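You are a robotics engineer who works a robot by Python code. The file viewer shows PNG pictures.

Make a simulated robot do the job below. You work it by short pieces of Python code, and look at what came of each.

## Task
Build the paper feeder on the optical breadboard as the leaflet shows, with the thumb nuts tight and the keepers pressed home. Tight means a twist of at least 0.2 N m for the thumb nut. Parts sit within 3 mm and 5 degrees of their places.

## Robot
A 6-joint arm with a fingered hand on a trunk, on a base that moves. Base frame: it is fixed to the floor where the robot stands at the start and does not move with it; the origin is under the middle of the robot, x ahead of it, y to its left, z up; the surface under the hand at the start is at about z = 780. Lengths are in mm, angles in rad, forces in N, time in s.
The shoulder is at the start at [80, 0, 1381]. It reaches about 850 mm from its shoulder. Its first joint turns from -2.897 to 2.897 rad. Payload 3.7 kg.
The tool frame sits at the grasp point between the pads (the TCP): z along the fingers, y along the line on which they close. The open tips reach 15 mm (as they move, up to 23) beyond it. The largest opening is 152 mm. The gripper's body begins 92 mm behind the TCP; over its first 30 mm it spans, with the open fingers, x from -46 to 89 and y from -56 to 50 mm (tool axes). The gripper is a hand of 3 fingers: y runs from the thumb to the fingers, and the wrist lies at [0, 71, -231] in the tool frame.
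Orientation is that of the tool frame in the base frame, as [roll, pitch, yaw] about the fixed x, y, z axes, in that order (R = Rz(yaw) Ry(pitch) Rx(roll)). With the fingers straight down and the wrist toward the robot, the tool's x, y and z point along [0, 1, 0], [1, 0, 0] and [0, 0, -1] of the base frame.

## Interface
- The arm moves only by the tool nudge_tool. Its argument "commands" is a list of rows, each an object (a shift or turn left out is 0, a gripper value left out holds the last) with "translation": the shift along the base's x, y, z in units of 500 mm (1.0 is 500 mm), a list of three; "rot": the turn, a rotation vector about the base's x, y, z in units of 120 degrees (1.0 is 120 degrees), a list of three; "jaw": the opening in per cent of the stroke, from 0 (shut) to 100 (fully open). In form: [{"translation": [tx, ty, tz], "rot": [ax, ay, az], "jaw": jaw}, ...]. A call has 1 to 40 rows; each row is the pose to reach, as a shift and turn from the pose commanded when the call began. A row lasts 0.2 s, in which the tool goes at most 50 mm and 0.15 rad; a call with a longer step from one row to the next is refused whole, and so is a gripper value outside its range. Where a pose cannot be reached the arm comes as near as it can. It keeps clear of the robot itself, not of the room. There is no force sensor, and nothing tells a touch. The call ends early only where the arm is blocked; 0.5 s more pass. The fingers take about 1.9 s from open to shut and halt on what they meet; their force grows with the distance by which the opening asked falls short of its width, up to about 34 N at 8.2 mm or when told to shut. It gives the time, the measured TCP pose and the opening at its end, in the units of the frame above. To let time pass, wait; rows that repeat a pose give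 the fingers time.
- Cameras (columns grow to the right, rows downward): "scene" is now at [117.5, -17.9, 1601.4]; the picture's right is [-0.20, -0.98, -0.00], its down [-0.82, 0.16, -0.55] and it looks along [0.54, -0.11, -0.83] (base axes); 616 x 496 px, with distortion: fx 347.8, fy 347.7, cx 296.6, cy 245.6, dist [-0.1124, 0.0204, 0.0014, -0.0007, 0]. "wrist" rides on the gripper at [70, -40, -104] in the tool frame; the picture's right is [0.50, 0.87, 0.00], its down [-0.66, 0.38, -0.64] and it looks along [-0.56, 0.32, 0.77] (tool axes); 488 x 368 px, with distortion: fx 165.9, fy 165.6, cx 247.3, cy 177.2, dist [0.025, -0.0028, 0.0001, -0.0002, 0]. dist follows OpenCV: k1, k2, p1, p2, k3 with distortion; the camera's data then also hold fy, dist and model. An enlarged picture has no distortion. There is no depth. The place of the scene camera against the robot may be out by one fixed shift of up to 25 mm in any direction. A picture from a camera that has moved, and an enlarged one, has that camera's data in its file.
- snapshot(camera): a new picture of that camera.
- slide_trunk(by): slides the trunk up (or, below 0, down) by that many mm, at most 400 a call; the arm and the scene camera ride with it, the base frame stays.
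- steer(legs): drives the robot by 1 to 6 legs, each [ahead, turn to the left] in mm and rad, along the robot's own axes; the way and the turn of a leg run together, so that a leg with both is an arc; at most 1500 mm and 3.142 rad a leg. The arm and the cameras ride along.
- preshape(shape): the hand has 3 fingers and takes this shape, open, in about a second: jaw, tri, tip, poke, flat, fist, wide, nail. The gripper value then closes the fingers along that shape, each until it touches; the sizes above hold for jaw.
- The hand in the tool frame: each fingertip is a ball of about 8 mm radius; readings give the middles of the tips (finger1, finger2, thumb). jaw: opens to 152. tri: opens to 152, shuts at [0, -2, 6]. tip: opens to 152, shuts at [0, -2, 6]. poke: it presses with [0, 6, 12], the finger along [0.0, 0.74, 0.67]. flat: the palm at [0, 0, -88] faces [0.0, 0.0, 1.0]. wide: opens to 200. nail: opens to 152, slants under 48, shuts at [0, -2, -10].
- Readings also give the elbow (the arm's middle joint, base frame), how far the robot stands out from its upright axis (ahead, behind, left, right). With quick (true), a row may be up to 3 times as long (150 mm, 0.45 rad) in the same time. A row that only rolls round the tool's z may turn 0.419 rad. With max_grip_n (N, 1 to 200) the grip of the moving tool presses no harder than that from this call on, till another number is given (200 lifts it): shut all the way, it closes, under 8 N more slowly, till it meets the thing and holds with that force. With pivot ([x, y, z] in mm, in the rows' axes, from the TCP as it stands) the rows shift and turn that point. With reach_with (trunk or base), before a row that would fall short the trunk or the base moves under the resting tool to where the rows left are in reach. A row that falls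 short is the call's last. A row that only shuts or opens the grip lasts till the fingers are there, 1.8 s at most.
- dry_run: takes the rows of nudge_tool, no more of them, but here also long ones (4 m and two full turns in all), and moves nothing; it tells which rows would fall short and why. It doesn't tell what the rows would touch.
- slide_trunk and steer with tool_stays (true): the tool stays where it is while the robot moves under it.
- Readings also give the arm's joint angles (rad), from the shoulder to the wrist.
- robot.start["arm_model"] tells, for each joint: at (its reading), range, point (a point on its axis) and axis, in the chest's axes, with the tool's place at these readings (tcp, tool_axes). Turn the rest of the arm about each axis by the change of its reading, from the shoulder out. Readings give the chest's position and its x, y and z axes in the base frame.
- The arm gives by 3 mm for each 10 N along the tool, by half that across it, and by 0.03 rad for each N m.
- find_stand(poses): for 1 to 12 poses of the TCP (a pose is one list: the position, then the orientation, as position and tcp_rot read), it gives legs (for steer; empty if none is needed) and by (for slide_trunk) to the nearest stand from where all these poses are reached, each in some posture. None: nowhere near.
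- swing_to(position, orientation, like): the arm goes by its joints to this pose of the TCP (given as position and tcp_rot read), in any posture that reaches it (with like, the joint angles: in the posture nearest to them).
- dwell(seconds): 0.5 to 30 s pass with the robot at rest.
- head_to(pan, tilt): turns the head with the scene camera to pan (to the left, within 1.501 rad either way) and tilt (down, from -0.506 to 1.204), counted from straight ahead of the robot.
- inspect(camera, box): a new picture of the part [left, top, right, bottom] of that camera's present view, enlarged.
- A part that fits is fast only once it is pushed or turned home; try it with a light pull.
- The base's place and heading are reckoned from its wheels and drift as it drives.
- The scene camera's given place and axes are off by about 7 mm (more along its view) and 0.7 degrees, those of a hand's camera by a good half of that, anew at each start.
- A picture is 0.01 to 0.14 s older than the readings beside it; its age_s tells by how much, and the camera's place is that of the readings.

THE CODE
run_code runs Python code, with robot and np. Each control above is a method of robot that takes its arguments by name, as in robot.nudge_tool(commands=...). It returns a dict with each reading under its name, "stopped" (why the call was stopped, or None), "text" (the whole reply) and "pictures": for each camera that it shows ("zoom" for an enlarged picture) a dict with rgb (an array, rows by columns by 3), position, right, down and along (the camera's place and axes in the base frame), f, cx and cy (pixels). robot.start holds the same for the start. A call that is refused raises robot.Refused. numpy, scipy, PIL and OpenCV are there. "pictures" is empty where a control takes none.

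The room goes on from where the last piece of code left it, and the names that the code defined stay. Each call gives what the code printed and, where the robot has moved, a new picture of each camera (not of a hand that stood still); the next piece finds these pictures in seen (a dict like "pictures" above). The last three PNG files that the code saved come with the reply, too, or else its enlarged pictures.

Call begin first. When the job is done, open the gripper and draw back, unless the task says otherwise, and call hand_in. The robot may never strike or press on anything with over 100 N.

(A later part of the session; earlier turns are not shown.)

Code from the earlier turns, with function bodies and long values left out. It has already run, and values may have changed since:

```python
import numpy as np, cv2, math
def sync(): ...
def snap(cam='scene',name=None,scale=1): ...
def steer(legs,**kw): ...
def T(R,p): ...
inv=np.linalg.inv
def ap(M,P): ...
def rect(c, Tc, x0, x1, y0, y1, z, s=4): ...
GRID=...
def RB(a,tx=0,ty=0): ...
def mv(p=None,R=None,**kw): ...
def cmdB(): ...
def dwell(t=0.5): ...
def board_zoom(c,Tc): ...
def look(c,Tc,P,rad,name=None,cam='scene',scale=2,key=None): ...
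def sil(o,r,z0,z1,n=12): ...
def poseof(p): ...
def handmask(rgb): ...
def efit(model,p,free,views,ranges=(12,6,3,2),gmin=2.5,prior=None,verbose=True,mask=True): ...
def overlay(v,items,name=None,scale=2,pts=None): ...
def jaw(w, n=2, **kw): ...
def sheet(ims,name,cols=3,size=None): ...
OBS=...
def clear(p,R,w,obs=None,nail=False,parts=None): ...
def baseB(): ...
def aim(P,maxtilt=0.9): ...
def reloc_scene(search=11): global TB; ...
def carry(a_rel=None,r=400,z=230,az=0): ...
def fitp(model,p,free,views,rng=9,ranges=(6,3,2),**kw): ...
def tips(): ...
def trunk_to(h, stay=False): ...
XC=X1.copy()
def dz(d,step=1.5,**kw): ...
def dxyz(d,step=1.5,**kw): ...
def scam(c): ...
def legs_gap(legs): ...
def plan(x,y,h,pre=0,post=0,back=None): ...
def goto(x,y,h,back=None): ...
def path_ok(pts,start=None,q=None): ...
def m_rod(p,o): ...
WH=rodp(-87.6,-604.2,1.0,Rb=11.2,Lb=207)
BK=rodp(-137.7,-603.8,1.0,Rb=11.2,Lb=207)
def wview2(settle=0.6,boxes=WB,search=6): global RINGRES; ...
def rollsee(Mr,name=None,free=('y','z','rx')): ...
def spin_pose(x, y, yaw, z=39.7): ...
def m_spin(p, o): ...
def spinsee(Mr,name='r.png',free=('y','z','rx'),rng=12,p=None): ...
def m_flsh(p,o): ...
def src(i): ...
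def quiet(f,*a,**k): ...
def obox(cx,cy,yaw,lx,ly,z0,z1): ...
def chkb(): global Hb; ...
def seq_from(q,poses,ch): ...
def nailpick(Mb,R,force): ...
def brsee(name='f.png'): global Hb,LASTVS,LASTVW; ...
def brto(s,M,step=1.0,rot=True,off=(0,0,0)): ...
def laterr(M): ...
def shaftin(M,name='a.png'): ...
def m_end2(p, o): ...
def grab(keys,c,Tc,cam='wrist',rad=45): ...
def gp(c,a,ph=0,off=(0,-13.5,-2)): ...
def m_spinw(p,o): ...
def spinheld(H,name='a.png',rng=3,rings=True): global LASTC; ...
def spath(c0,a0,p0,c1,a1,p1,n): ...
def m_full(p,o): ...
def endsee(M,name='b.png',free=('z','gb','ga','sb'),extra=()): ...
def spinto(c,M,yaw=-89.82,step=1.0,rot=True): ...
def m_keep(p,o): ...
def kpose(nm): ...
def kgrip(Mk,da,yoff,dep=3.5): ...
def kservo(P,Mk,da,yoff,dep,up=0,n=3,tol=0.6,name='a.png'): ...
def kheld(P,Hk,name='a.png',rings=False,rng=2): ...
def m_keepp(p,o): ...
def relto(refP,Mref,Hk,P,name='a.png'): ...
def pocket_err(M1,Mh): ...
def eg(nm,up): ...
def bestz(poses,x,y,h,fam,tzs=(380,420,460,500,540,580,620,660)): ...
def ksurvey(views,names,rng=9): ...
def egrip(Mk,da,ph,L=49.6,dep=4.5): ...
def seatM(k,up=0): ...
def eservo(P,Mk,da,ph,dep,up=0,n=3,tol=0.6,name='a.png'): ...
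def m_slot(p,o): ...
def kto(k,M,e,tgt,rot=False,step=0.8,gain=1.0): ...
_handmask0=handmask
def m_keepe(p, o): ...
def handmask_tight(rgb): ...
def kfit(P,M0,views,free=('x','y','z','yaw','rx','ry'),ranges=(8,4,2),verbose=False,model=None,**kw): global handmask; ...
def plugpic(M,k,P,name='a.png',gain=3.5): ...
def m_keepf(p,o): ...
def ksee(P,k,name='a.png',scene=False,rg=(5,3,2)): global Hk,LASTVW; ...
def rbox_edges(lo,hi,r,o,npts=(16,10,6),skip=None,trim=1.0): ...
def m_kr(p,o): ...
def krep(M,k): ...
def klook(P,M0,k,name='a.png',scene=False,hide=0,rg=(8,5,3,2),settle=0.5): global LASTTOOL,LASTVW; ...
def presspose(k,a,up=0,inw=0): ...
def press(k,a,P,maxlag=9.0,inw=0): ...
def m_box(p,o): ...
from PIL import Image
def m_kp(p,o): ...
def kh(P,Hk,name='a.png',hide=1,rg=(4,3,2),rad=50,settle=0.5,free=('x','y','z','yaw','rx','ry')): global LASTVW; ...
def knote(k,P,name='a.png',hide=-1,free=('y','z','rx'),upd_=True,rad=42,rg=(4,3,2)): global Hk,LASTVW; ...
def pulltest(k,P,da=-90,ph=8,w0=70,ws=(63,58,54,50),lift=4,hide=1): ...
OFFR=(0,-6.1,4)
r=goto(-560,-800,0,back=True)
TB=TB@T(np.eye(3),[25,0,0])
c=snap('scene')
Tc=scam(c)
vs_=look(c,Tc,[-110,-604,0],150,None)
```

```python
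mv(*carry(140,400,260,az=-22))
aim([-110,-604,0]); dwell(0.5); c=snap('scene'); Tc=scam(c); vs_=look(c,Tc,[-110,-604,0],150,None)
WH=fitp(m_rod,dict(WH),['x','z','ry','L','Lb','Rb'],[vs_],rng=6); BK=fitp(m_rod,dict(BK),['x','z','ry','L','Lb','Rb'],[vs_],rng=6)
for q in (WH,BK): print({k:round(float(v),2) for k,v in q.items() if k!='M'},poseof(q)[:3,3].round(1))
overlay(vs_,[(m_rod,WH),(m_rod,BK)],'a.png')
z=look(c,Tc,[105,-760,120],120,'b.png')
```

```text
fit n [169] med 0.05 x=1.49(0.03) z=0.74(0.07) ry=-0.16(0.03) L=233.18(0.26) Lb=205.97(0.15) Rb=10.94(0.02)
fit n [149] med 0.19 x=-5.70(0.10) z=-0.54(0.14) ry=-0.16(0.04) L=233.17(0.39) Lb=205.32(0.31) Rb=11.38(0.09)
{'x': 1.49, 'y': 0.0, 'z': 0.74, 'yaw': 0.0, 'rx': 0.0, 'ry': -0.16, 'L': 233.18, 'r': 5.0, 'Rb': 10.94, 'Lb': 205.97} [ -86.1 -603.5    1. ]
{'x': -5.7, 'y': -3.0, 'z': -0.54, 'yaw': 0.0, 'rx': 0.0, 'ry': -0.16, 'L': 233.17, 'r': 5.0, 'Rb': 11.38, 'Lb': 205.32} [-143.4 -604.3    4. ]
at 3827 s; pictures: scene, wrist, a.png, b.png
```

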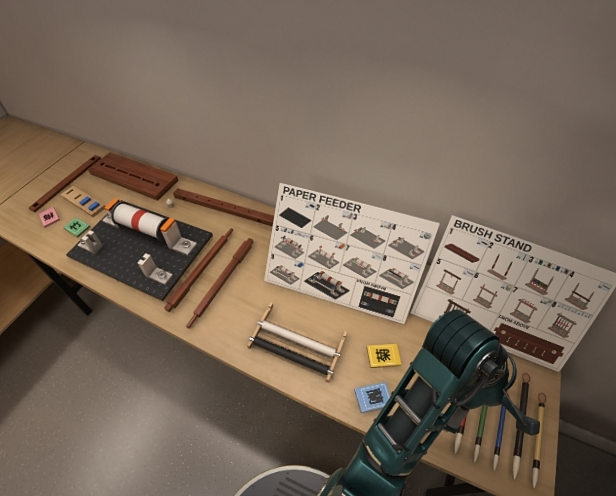

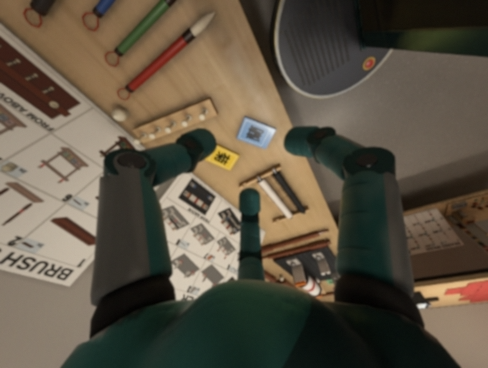

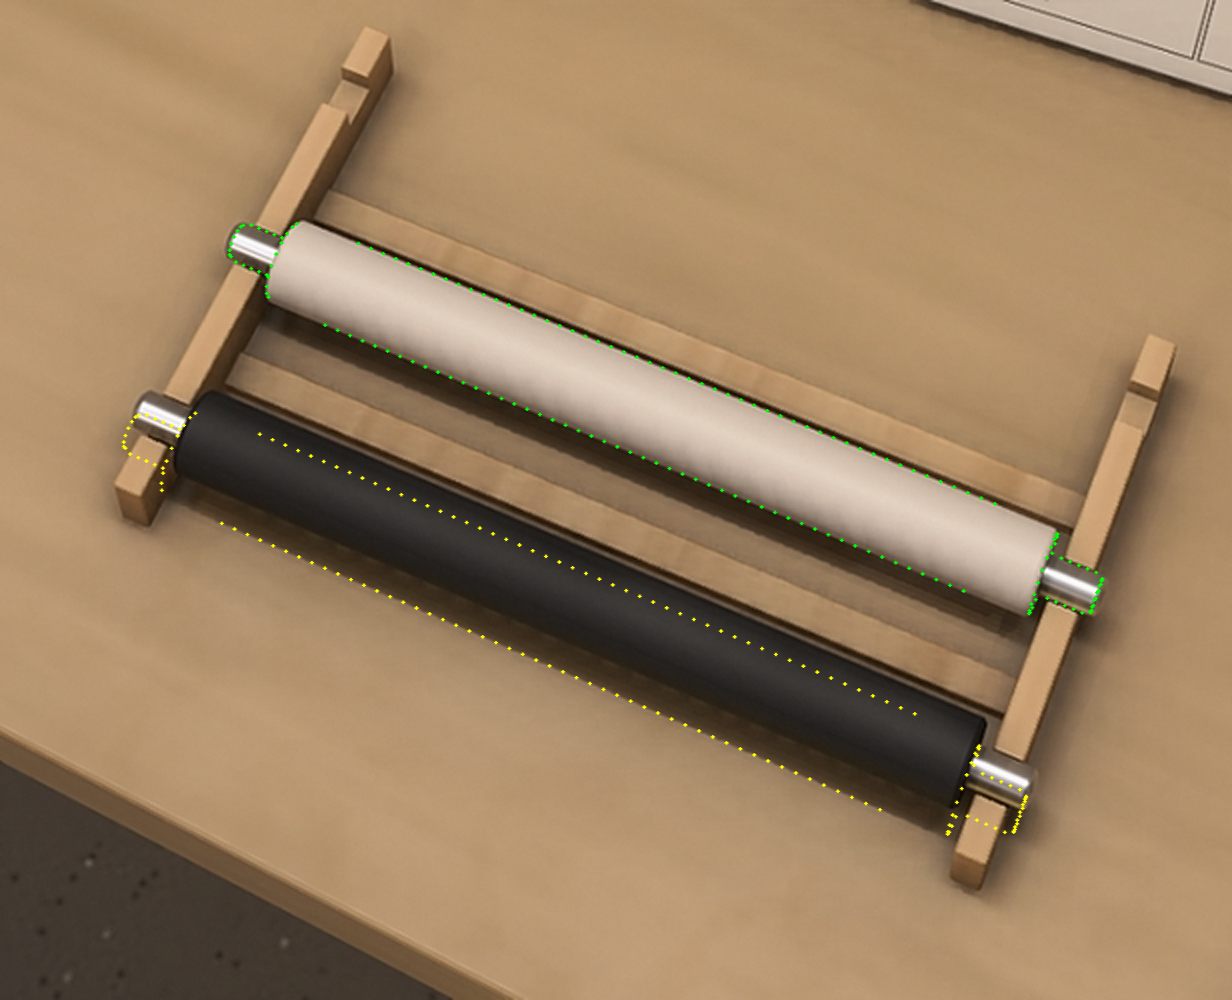

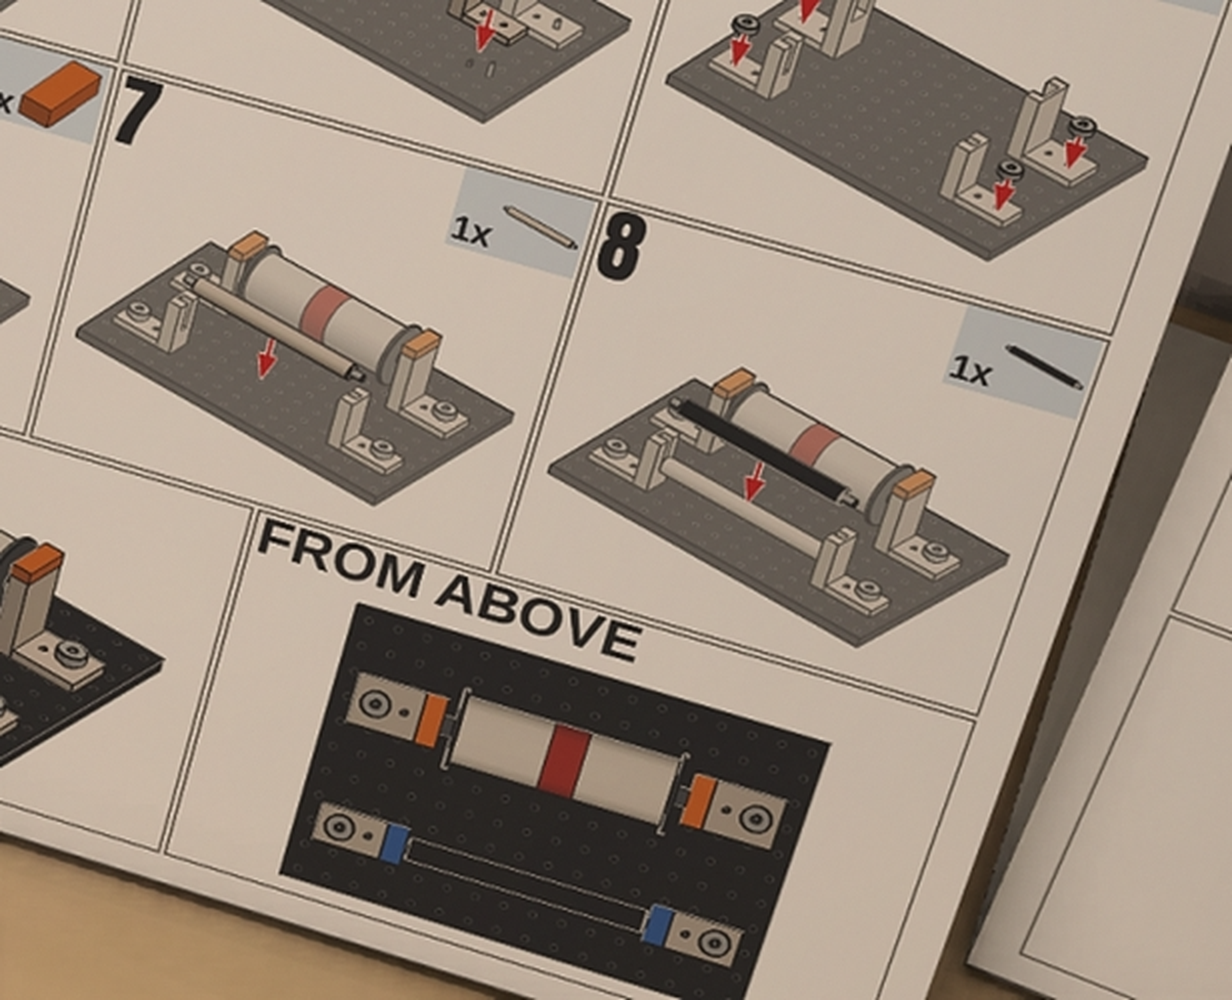

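```python
ROD=dict(L=234.5,r=5,Rb=11.0,Lb=206)
MW=poseof(WH); MK=MW.copy(); MK[:3,3]+=[-50,0,0]
def rodobs(M): return ('c',M.copy(),11.0,-103,103)
print(OBS['roll'])
OBS['rodW']=rodobs(MW); OBS['rodK']=rodobs(MK)
ob={k:OBS[k] for k in ('rodW','rodK','table','leaf')}
for w in (36,42,48,54):
    p,R=gp(MW[:3,3],180,0,(0,-6.1-(w-33)/8,4)); print(w,clear(p,R,w,ob))
GUARD=['leaf','wall','NL_up','NR_up','FL_up','FR_up','roll','discB','discA','kFL','kFR','kblock','kb1','kb2','xbar','table','rodK']
p,R=gp(MW[:3,3],180,0,(0,-8,4))
print(path_ok([([-130,-700,230],RB(160)),(p+[0,0,120],R),(p,R)]))
mv([-130,-700,230],RB(160),jaw=100*48/152); mv(p+[0,0,120],R); mv(p+[0,0,45],R,step=20)
c,Tc,n=wview2(); tool=Tc@inv(XC)
vw=[look(c,Tc,ap(MW,[0,0,z_]),50,None,'wrist') for z_ in (-100,0,100)]
q=dict(ROD,M=MW,x=0,y=0,z=0,yaw=0,rx=0,ry=0)
sheet([overlay(v,[(m_rod,q)],scale=1.25) for v in vw],'a.png',cols=3)
```

```text
('c', array([[ 0.   ,  1.   ,  0.003, 49.7  ],
       [ 0.   ,  0.003, -1.   , 89.876],
       [-1.   ,  0.   ,  0.   , 57.36 ],
       [ 0.   ,  0.   ,  0.   ,  1.   ]]), 33, 0, 180)
36 {'rodW': (0.0, 1), 'rodK': (8.8, 0), 'table': (7.5, 0), 'leaf': (101.1, 2)}
42 {'rodW': (2.2, 1), 'rodK': (6.8, 0), 'table': (7.5, 0), 'leaf': (100.6, 2)}
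48 {'rodW': (4.5, 1), 'rodK': (4.8, 0), 'table': (7.5, 0), 'leaf': (100.2, 2)}
54 {'rodW': (6.7, 1), 'rodK': (2.8, 0), 'table': (7.5, 0), 'leaf': (99.9, 2)}
True
at 3832 s; pictures: scene, wrist, a.png
```

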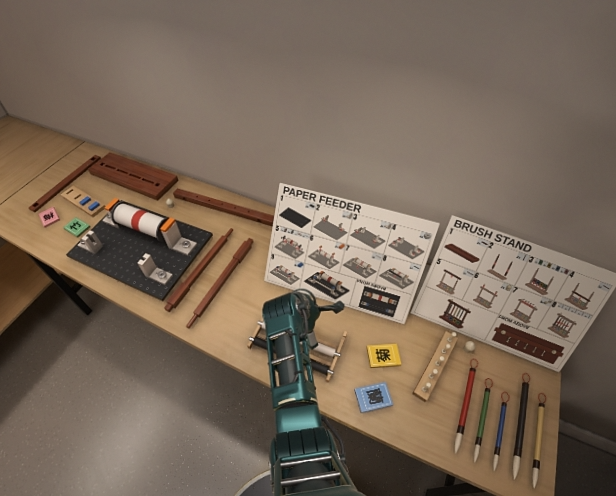

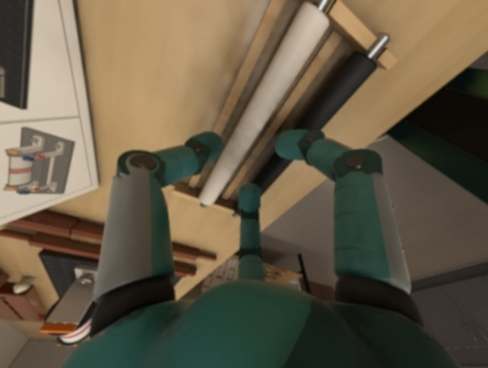

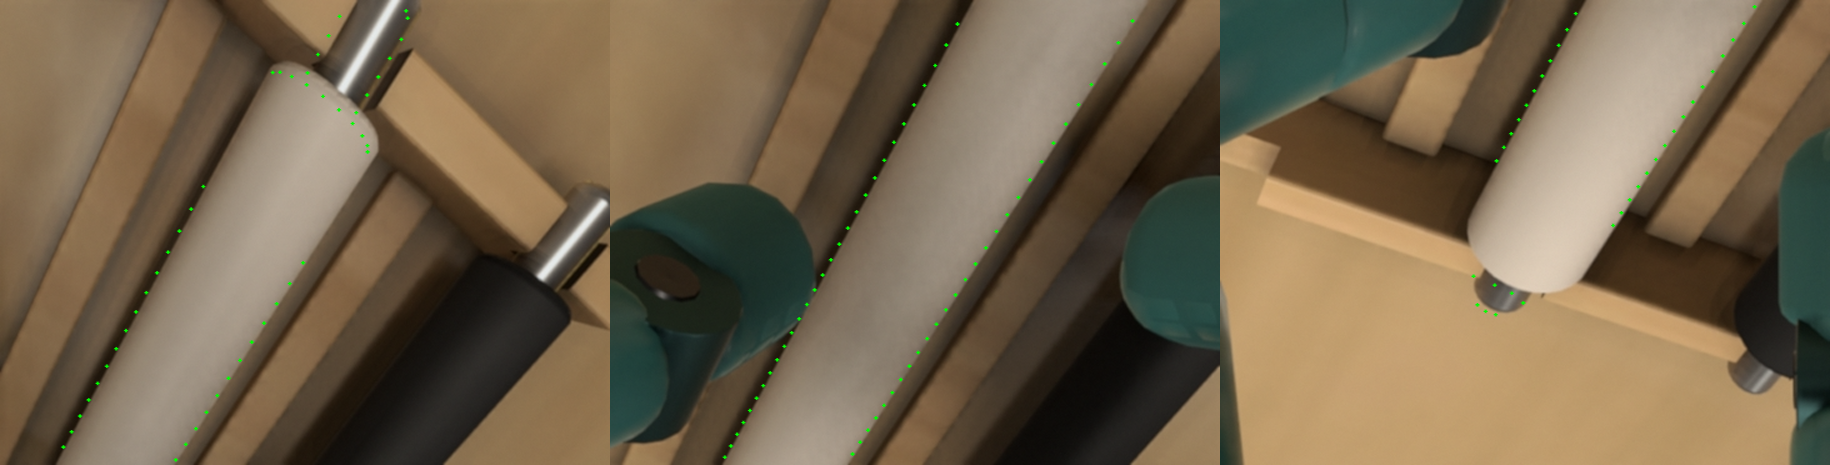

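```python
def rfit(M0,views,free=('x','y','z','rx','ry'),ranges=(8,5,3,2),gain=1.0,P=None,**kw):
    global handmask
    vs=[dict(v,rgb=np.clip(v['rgb'].astype(float)*gain,0,255).astype(np.uint8)) for v in views]
    handmask=handmask_tight
    try: q=efit(m_rod,dict(P or ROD,M=M0,x=0,y=0,z=0,yaw=0,rx=0,ry=0,**kw),list(free),vs,ranges=ranges)
    finally: handmask=_handmask0
    return q
q=rfit(MW,vw); print(poseof(q).round(3))
sheet([overlay(v,[(m_rod,q)],scale=1.25) for v in vw],'a.png',cols=3)
```

```text
fit n [42, 57, 33] med 0.1 x=-0.36(0.03) y=-0.11(0.14) z=-1.64(0.07) rx=0.11(0.10) ry=0.05(0.03)
[[   1.      -0.      -0.002  -86.463]
 [   0.002    0.002    1.    -605.102]
 [   0.      -1.       0.002    1.109]
 [   0.       0.       0.       1.   ]]
at 3832 s; pictures: a.png
```

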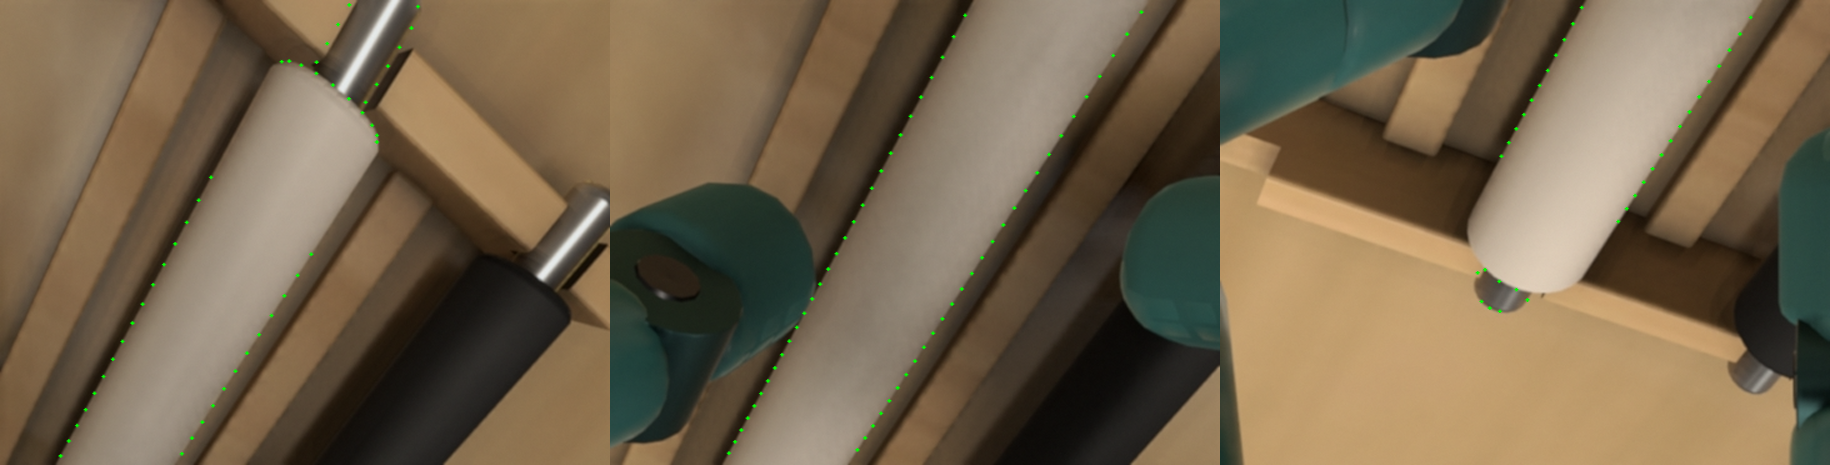

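```python
def tor(o,R,b,f,s,n=40):
    th=np.arange(n)*2*np.pi/n; er=np.c_[np.cos(th),np.sin(th),np.zeros(n)]; ez=np.array([0,0,s*1.0])
    c=(R-f)*er+(b-f)*ez; d=o-c; A=(d*er).sum(1); B=d@ez
    # (o-c).n=f  -> A cos+B sin=f
    m=np.hypot(A,B); base=np.arctan2(B,A); da=np.arccos(np.clip(f/m,-1,1))
    c1=(base+da+np.pi)%(2*np.pi)-np.pi; c2=(base-da+np.pi)%(2*np.pi)-np.pi
    ok1=(c1>0)&(c1<np.pi/2); ok2=(c2>0)&(c2<np.pi/2); ph=np.where(ok1,c1,c2); ok=ok1|ok2
    P=c+f*(np.cos(ph)[:,None]*er+np.sin(ph)[:,None]*ez)
    P=np.where(ok[:,None],P,[0,0,0])
    return P,np.c_[-np.sin(th),np.cos(th),np.zeros(n)]
def m_rod2(p,o):
    L=p['L']/2; r=p['r']; b=p['Lb']/2; R=p['Rb']; f=p.get('f',1.5); g=p.get('g',1.0)
    E=sil(o,R,-b+f,b-f,60)+sil(o,r,b+1,L-g,6)+sil(o,r,-L+g,-b-1,6)+[tor(o,R,b,f,1),tor(o,R,b,f,-1),tor(o,r,L,g,1,24),tor(o,r,L,g,-1,24)]
    return E,[('c',R-0.1,-b+f+.1,b-f-.1),('c',R-f*0.35,-b+f*0.35,b-f*0.35),('c',r-0.1,-L+g+.1,L-g-.1),('c',r-g*0.35,-L+g*0.35,L-g*0.35)]
def rfit(M0,views,free=('x','y','z','rx','ry'),ranges=(8,5,3,2),gain=1.0,P=None,**kw):
    global handmask
    vs=[dict(v,rgb=np.clip(v['rgb'].astype(float)*gain,0,255).astype(np.uint8)) for v in views]
    handmask=handmask_tight
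    try: q=efit(m_rod2,dict(P or ROD,M=M0,x=0,y=0,z=0,yaw=0,rx=0,ry=0,**kw),list(free),vs,ranges=ranges)
    finally: handmask=_handmask0
    return q
MW2=poseof(q)
q=rfit(MW2,vw,free=('x','y','z','rx','ry','L','Lb'),ranges=(6,4,3,2)); print(poseof(q).round(3))
sheet([overlay(v,[(m_rod2,q)],scale=1.25) for v in vw],'a.png',cols=3)
cs=snap('scene'); 
qs=rfit(MW,[vs_],free=('x','z','ry','L','Lb','Rb'),ranges=(4,3,2)); overlay(vs_,[(m_rod2,qs)],'b.png')
```

```text
fit n [60, 71, 64] med 0.09 x=0.01(0.03) y=-0.07(0.14) z=-0.31(0.17) rx=-0.02(0.13) ry=-0.01(0.03) L=234.45(0.42) Lb=205.49(0.31)
[[   1.      -0.      -0.002  -86.448]
 [   0.002    0.002    1.    -605.41 ]
 [   0.      -1.       0.002    1.178]
 [   0.       0.       0.       1.   ]]
fit n [202] med 0.04 x=0.00(0.02) z=0.23(0.06) ry=0.01(0.03) L=233.11(0.23) Lb=205.58(0.15) Rb=10.94(0.02)
at 3832 s; pictures: a.png, b.png
```

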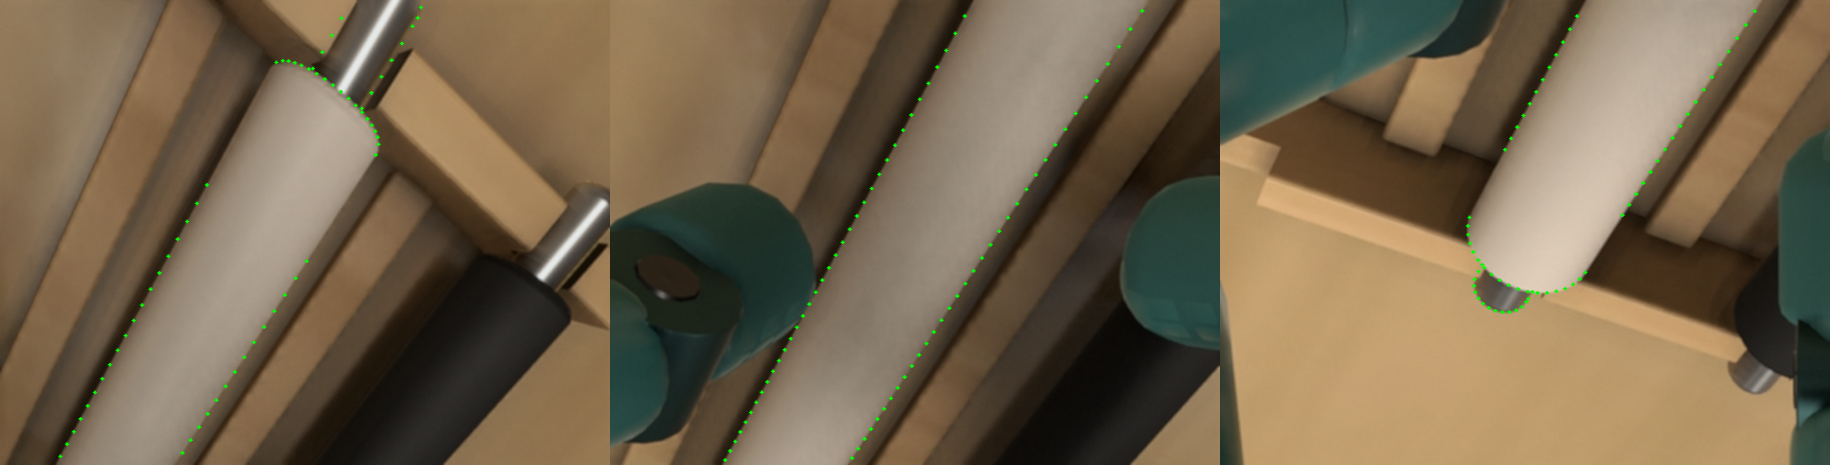

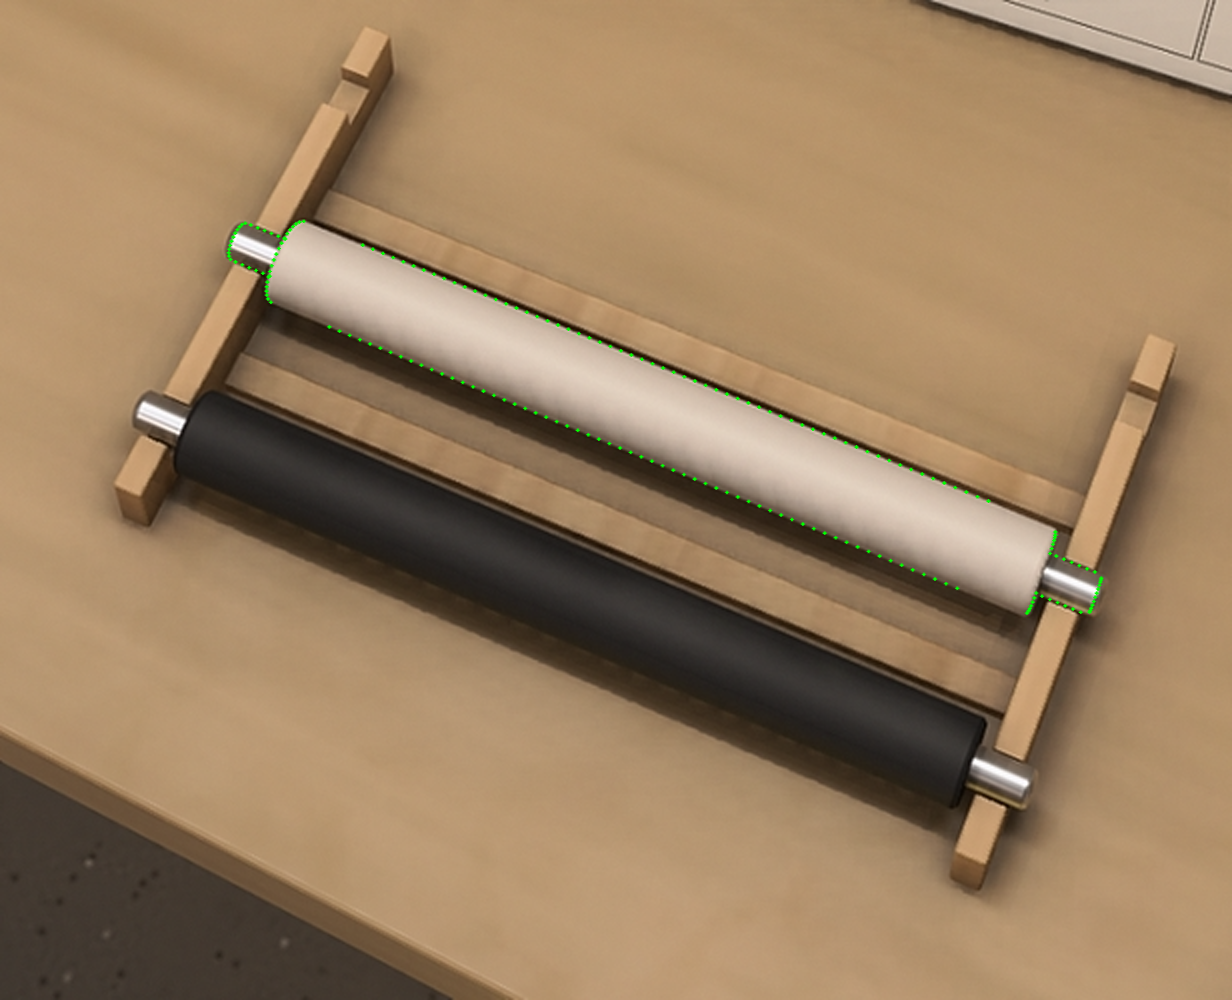

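```python
ROD=dict(L=234.5,r=5,Rb=11.0,Lb=205.6); MW=poseof(q)
def rodgrip(M,off=(0,-6.8,3.5)):
    ax=M[:3,2]; a=np.degrees(np.arctan2(ax[1],ax[0]))+90; return gp(M[:3,3],a,0,off)
def rsee(M0,name='a.png',zs=(-70,0,100),free=('x','y','z','rx','ry'),gain=1.0,ranges=(6,4,3,2),settle=0.6):
    global LASTVWS
    c,Tc,n=wview2(settle=settle); tool=Tc@inv(XC)
    if M0 is None: M0=tool@Hr
    vw=[look(c,Tc,ap(M0,[0,0,z_]),45,None,'wrist') for z_ in zs]; LASTVWS=vw
    q=rfit(M0,vw,free=free,gain=gain,ranges=ranges)
    if name: sheet([overlay(dict(v,rgb=np.clip(v['rgb']*float(gain),0,255).astype(np.uint8)),[(m_rod2,q)],scale=1.25) for v in vw],name,cols=3)
    M=poseof(q); H=inv(tool)@M; print(' rod in hand',H[:3,3].round(2),'axis',H[:3,2].round(4),'n',n,tips())
    return M,tool
d0=tool[:3,3]-cmdB()[0]; pg,Rg=rodgrip(MW)
mv(pg-d0+[0,0,22],Rg,step=10,gmin=None)
M,tool=rsee(MW,name=None); pg,Rg=rodgrip(M); e=pg-tool[:3,3]; print(e.round(2))
dxyz(e*[1,1,0],gmin=None); dz(e[2],step=4,gmin=None)
M,tool=rsee(M)
```

```text
fit n [44, 65, 62] med 0.1 x=-0.17(0.03) y=-0.22(0.09) z=-0.17(0.09) rx=-0.17(0.07) ry=-0.04(0.02)
 rod in hand [ 0.82 -7.69 26.75] axis [-1.    -0.001  0.003] n 18 w 46.9 r [32.5 32.4 33.1] z [5.3 5.8 6.4]
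[  0.88  -0.76 -23.26]
fit n [46, 72, 63] med 0.13 x=0.25(0.03) y=-0.20(0.09) z=-0.02(0.32) rx=0.01(0.09) ry=-0.00(0.03)
 rod in hand [ 0.28 -7.67  2.17] axis [-1.    -0.001  0.003] n 19 w 46.9 r [32.5 32.4 33.1] z [5.3 5.8 6.4]
at 3836 s; pictures: scene, wrist, a.png
```

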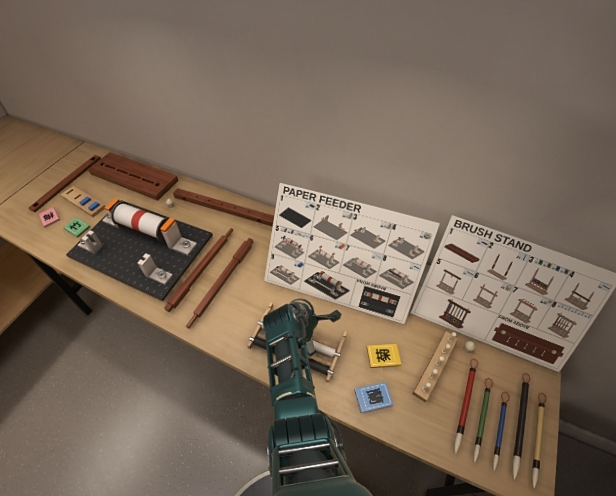

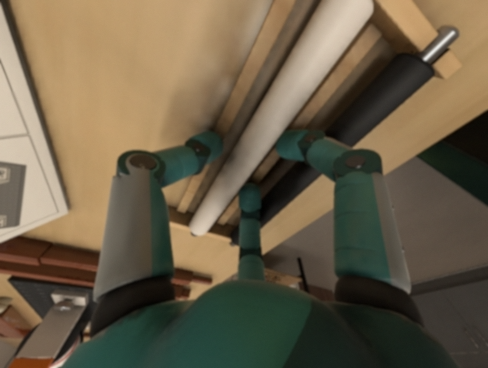

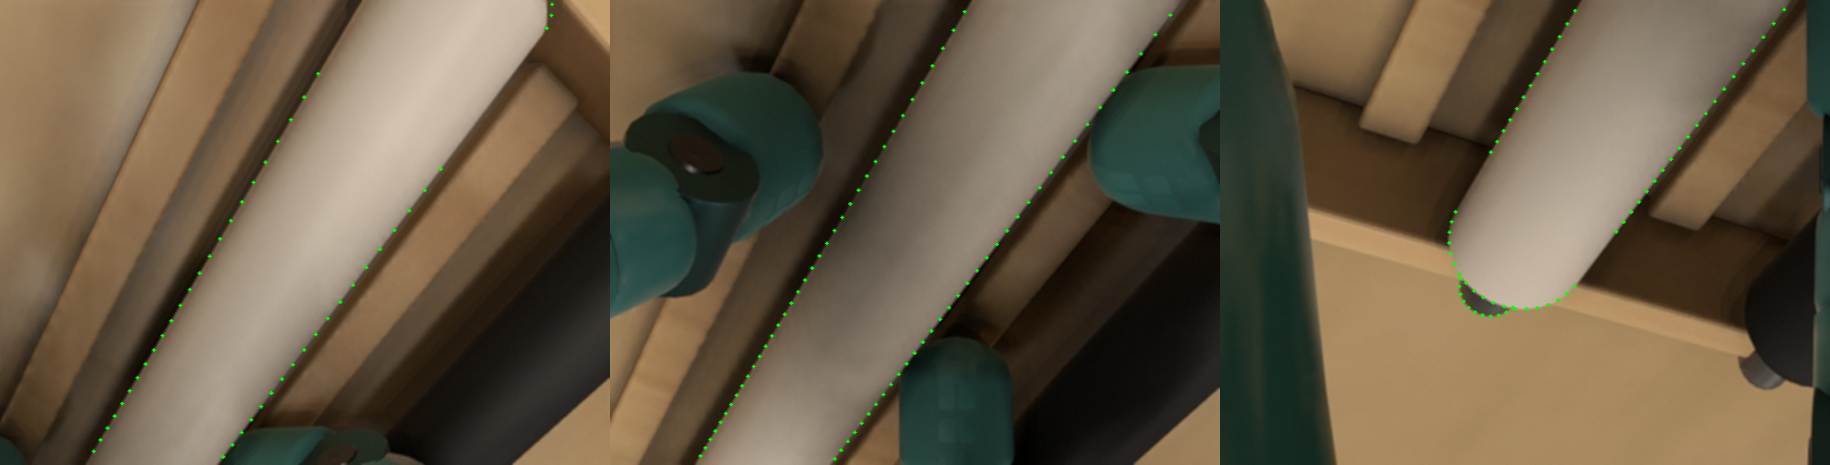

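```python
dxyz([0.7,0,1.3],step=1,gmin=None)
jaw(40,n=2,max_grip_n=14)
for w in (36,33,30,26): jaw(w,n=3); print(tips())
M,tool=rsee(M); Hr=inv(tool)@M; print(M[:3,3])
```

```text
w 37.1 r [26.3 26.2 26.4] z [6.3 5.2 5.7]
w 31.6 r [19.9 20.2 23.9] z [4.3 5.1 6.1]
w 30.9 r [19.6 20.2 23.9] z [3.7 5.1 6.1]
w 30.3 r [18.7 17.3 23.9] z [4.4 3.6 6.1]
fit n [45, 66, 63] med 0.11 x=1.16(0.03) y=0.16(0.10) z=0.00(0.32) rx=0.04(0.09) ry=0.00(0.03)
 rod in hand [-0.14 -7.91  3.11] axis [-1.    -0.001  0.003] n 19 w 30.4 r [18.7 17.3 23.9] z [4.4 3.6 6.1]
[ -85.215 -605.597    1.448]
at 3843 s; pictures: scene, wrist, a.png
```

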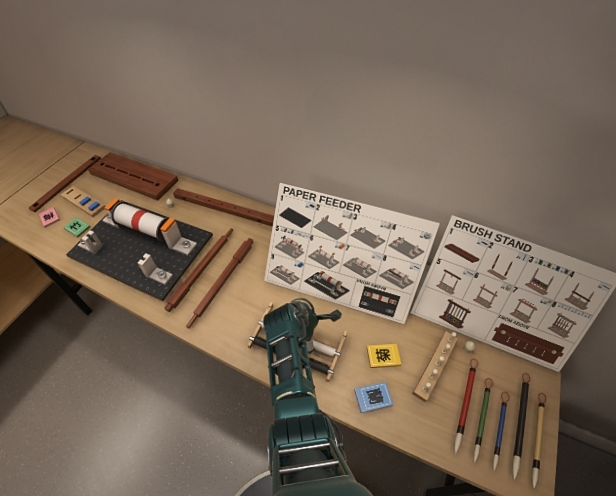

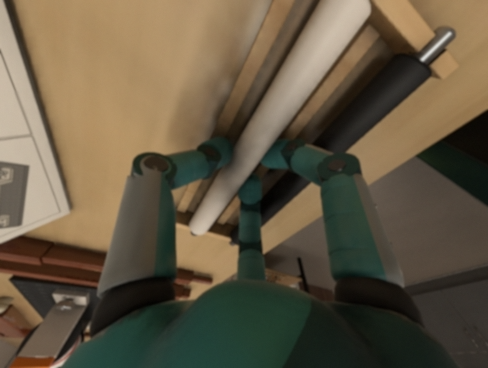

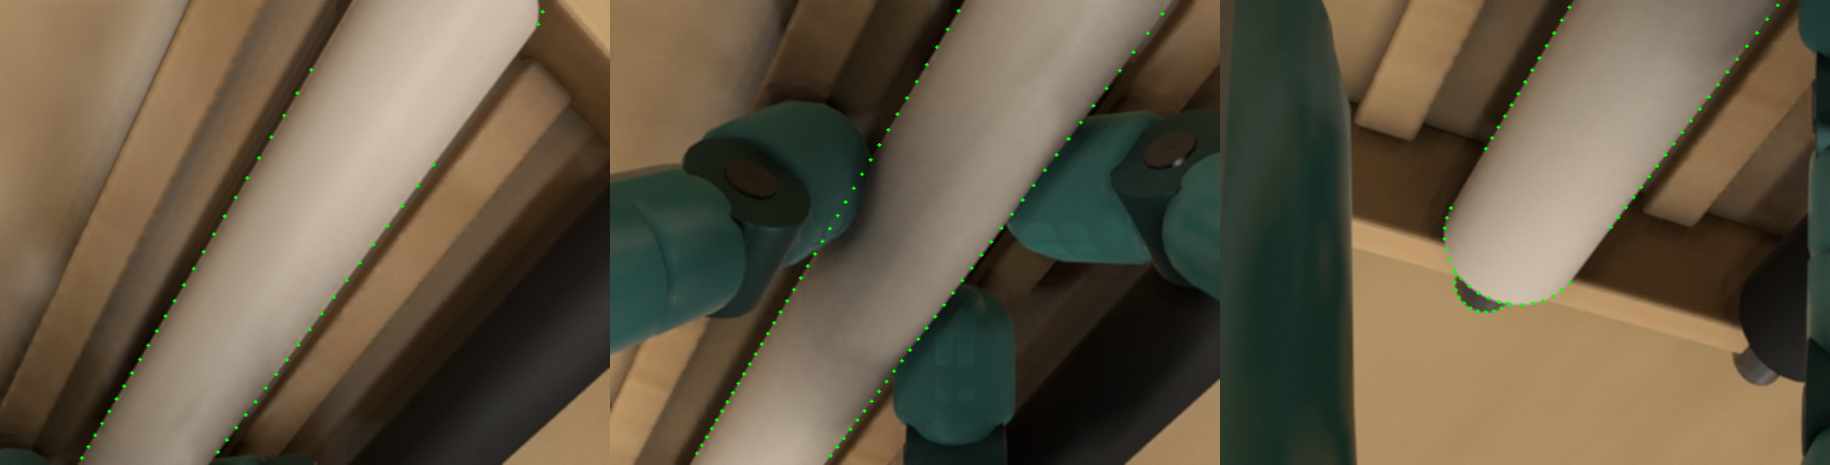

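```python
i0=snap('scene'); Tc0=scam(i0); z0=look(i0,Tc0,[-110,-604,0],150,None)
dxyz([-0.6,0,0],gmin=None); dz(12,step=1.5,gmin=None)
M,tool=rsee(None,name=None); Hr=inv(tool)@M
c=snap('scene'); z1=look(c,scam(c),[-110,-604,0],150,None)
sheet([cv2.resize(z['rgb'],None,fx=1.5,fy=1.5,interpolation=cv2.INTER_CUBIC) for z in (z0,z1)],'a.png',cols=2)
```

```text
fit n [45, 67, 63] med 0.14 x=-0.16(0.03) y=0.40(0.08) z=0.40(0.13) rx=-0.18(0.07) ry=0.03(0.02)
 rod in hand [-0.54 -7.75  3.51] axis [-1.    -0.002  0.006] n 0 w 30.8 r [18.7 17.3 22.7] z [4.4 3.6 6.4]
at 3847 s; pictures: scene, wrist, a.png
```

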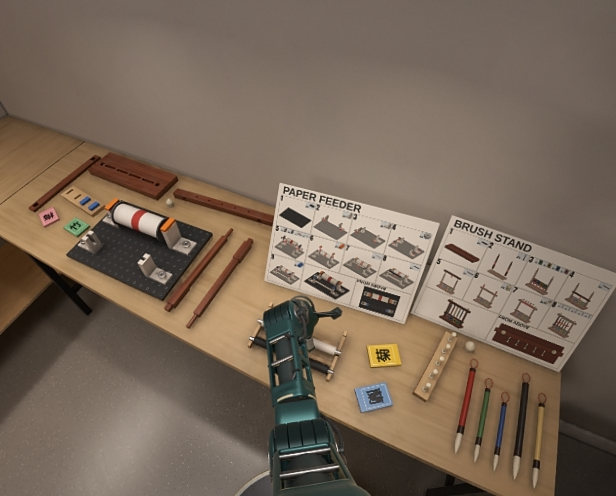

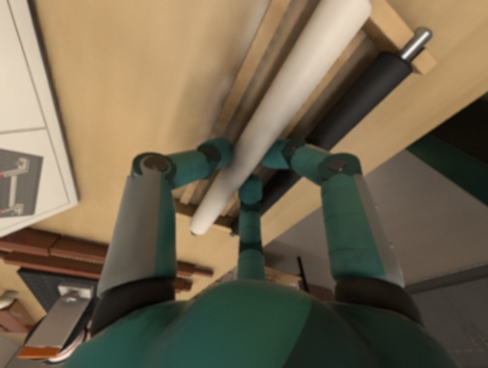

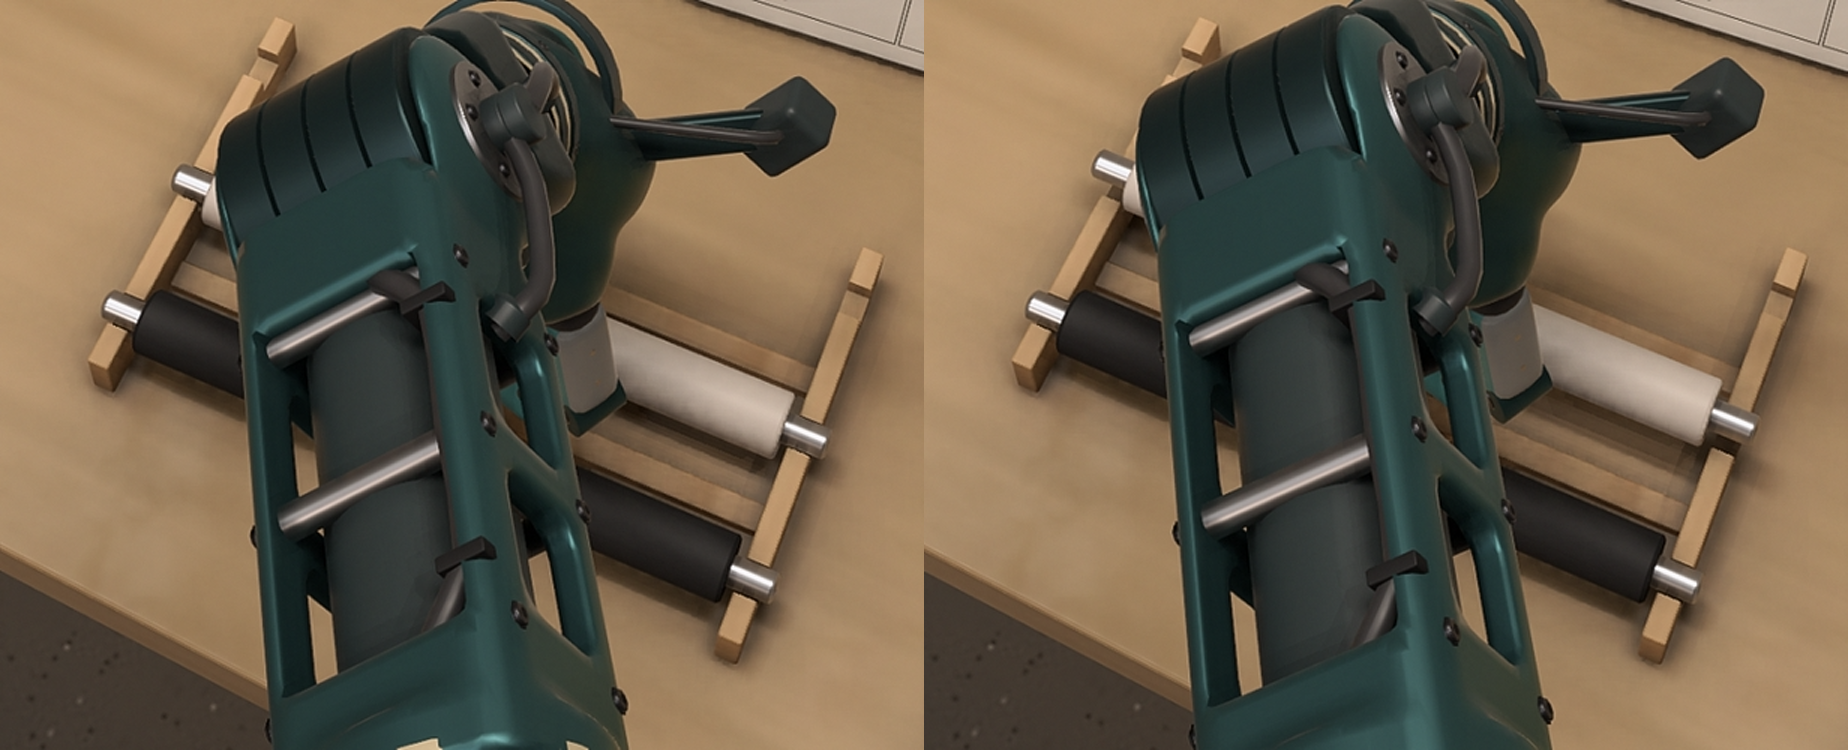

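```python
dz(60,step=10,gmin=None); dwell(5)
M,tool=rsee(None,name=None); Hr=inv(tool)@M
cp=carry(150,420,230,az=15); print(cp[0],path_ok([cp]))
dz(100,step=20); mv(*cp,step=20,astep=0.08)
M,tool=rsee(None); Hr=inv(tool)@M
```

```text
fit n [46, 66, 63] med 0.17 x=0.04(0.03) y=-0.26(0.08) z=0.36(0.11) rx=-0.24(0.07) ry=-0.06(0.03)
 rod in hand [-0.91 -7.79  3.26] axis [-1.    -0.001  0.01 ] n 19 w 30.8 r [18.7 17.3 22.7] z [4.4 3.6 6.4]
[-150.342 -715.769  230.   ] True
fit n [47, 67, 63] med 0.16 x=-0.22(0.03) y=0.72(0.10) z=-0.65(0.12) rx=0.44(0.08) ry=0.25(0.03)
 rod in hand [-0.25 -7.57  3.97] axis [-1.    -0.005  0.002] n 5 w 30.6 r [18.7 17.3 22.7] z [4.4 3.6 6.4]
at 3858 s; pictures: scene, wrist, a.png
```

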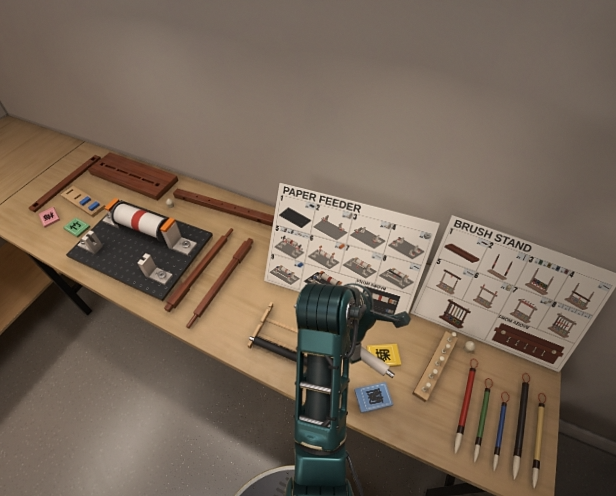

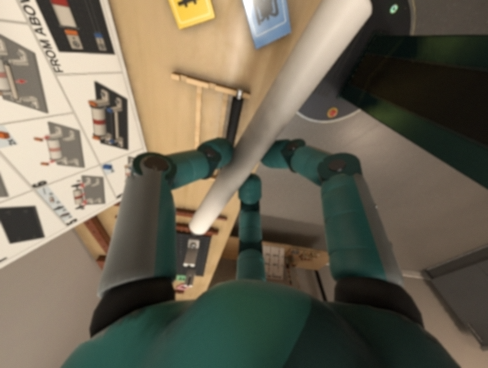

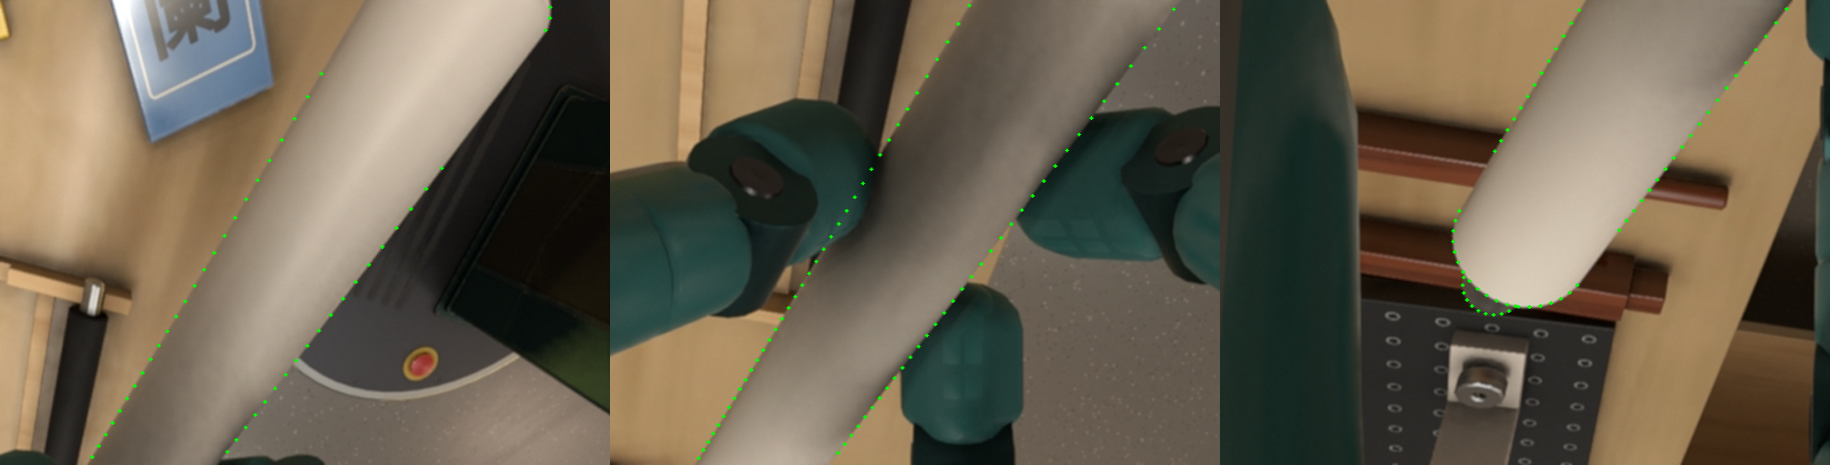

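```python
legs=plan(-510,-210,0,0,0,False); print(np.round(legs,2),legs_gap(legs)[0])
r=steer(legs[:1]); dwell(1); sync(); M,tool=rsee(None,name=None); H2=inv(tool)@M
assert abs(H2[2,3]-Hr[2,3])<2 and abs(H2[2,2])<0.05
r=steer(legs[1:]); dwell(1.5); sync(); print(r['stopped'],baseB())
reloc_scene()
M,tool=rsee(None); Hr=inv(tool)@M
```

```text
[[  0.     1.5 ]
 [590.22   0.  ]
 [  0.    -1.49]] 154.80756826154584
fit n [36, 50, 52] med 0.13 x=0.35(0.04) y=-0.47(0.10) z=0.47(0.11) rx=-0.41(0.09) ry=-0.12(0.03)
 rod in hand [-0.72 -7.92  3.5 ] axis [-1.    -0.003  0.009] n 0 w 30.5 r [18.7 17.3 22.7] z [4.4 3.6 6.4]
None [-527.646 -197.888   -0.062]
reloc failed 0
fit n [45, 63, 61] med 0.18 x=0.48(0.03) y=-0.40(0.09) z=0.55(0.11) rx=-0.50(0.08) ry=-0.07(0.03)
 rod in hand [-0.8  -8.05  3.57] axis [-1.    -0.004  0.011] n 0 w 30.4 r [17.4 17.3 23.6] z [4.  3.6 4.6]
at 3876 s; pictures: scene, wrist, a.png
```

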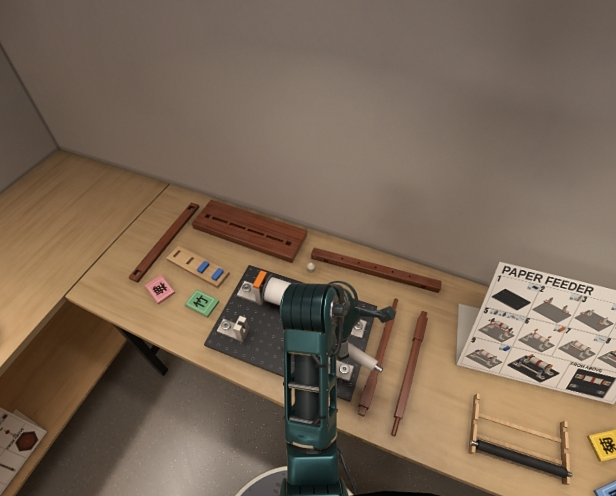

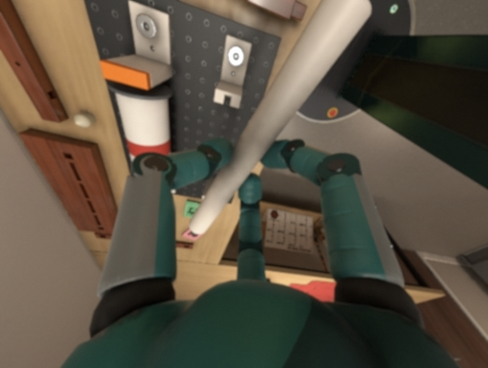

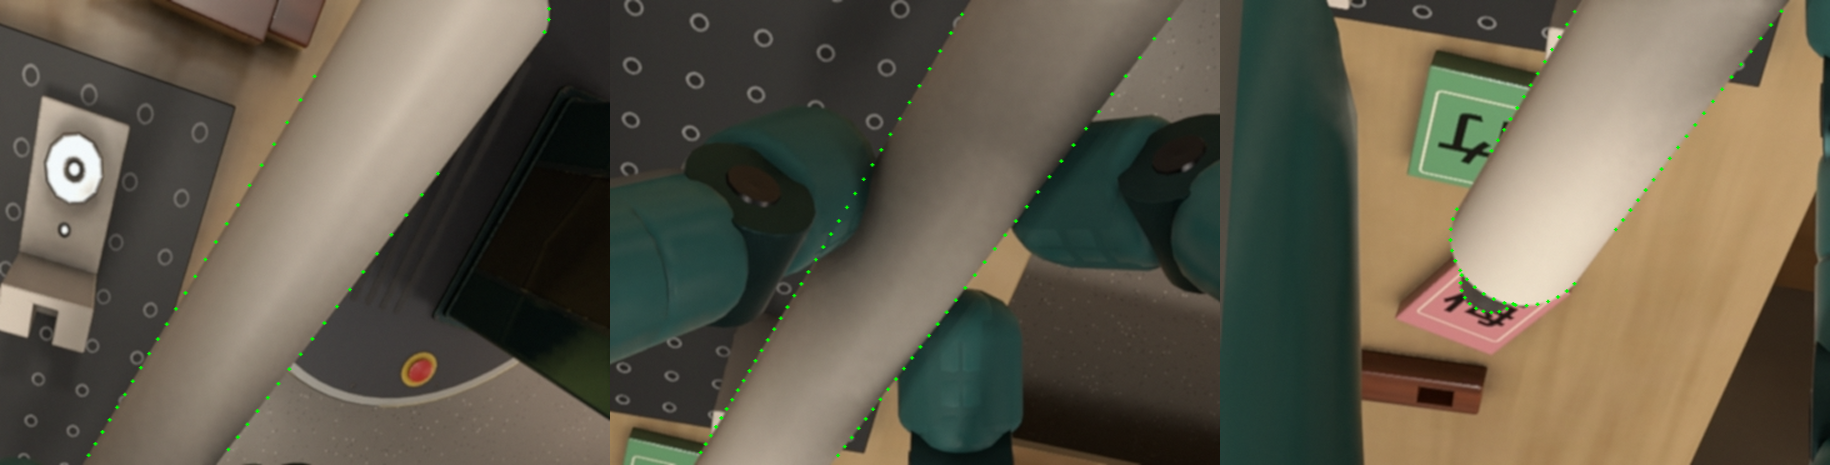

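```python
mv(*carry(150,420,230,az=-12),step=20,astep=0.08)
aim([0,0,0]); dwell(0.5); c=snap('scene'); Tc=scam(c); zz=board_zoom(c,Tc)
Image.fromarray(rect(zz,Tc,-200,200,-262.5,262.5,0,2)).save('a.png')
print(GRID.min(0),GRID.max(0))
```

```text
[-125.  -187.5    0. ] [125.  187.5   0. ]
at 3880 s; pictures: scene, wrist, a.png
```

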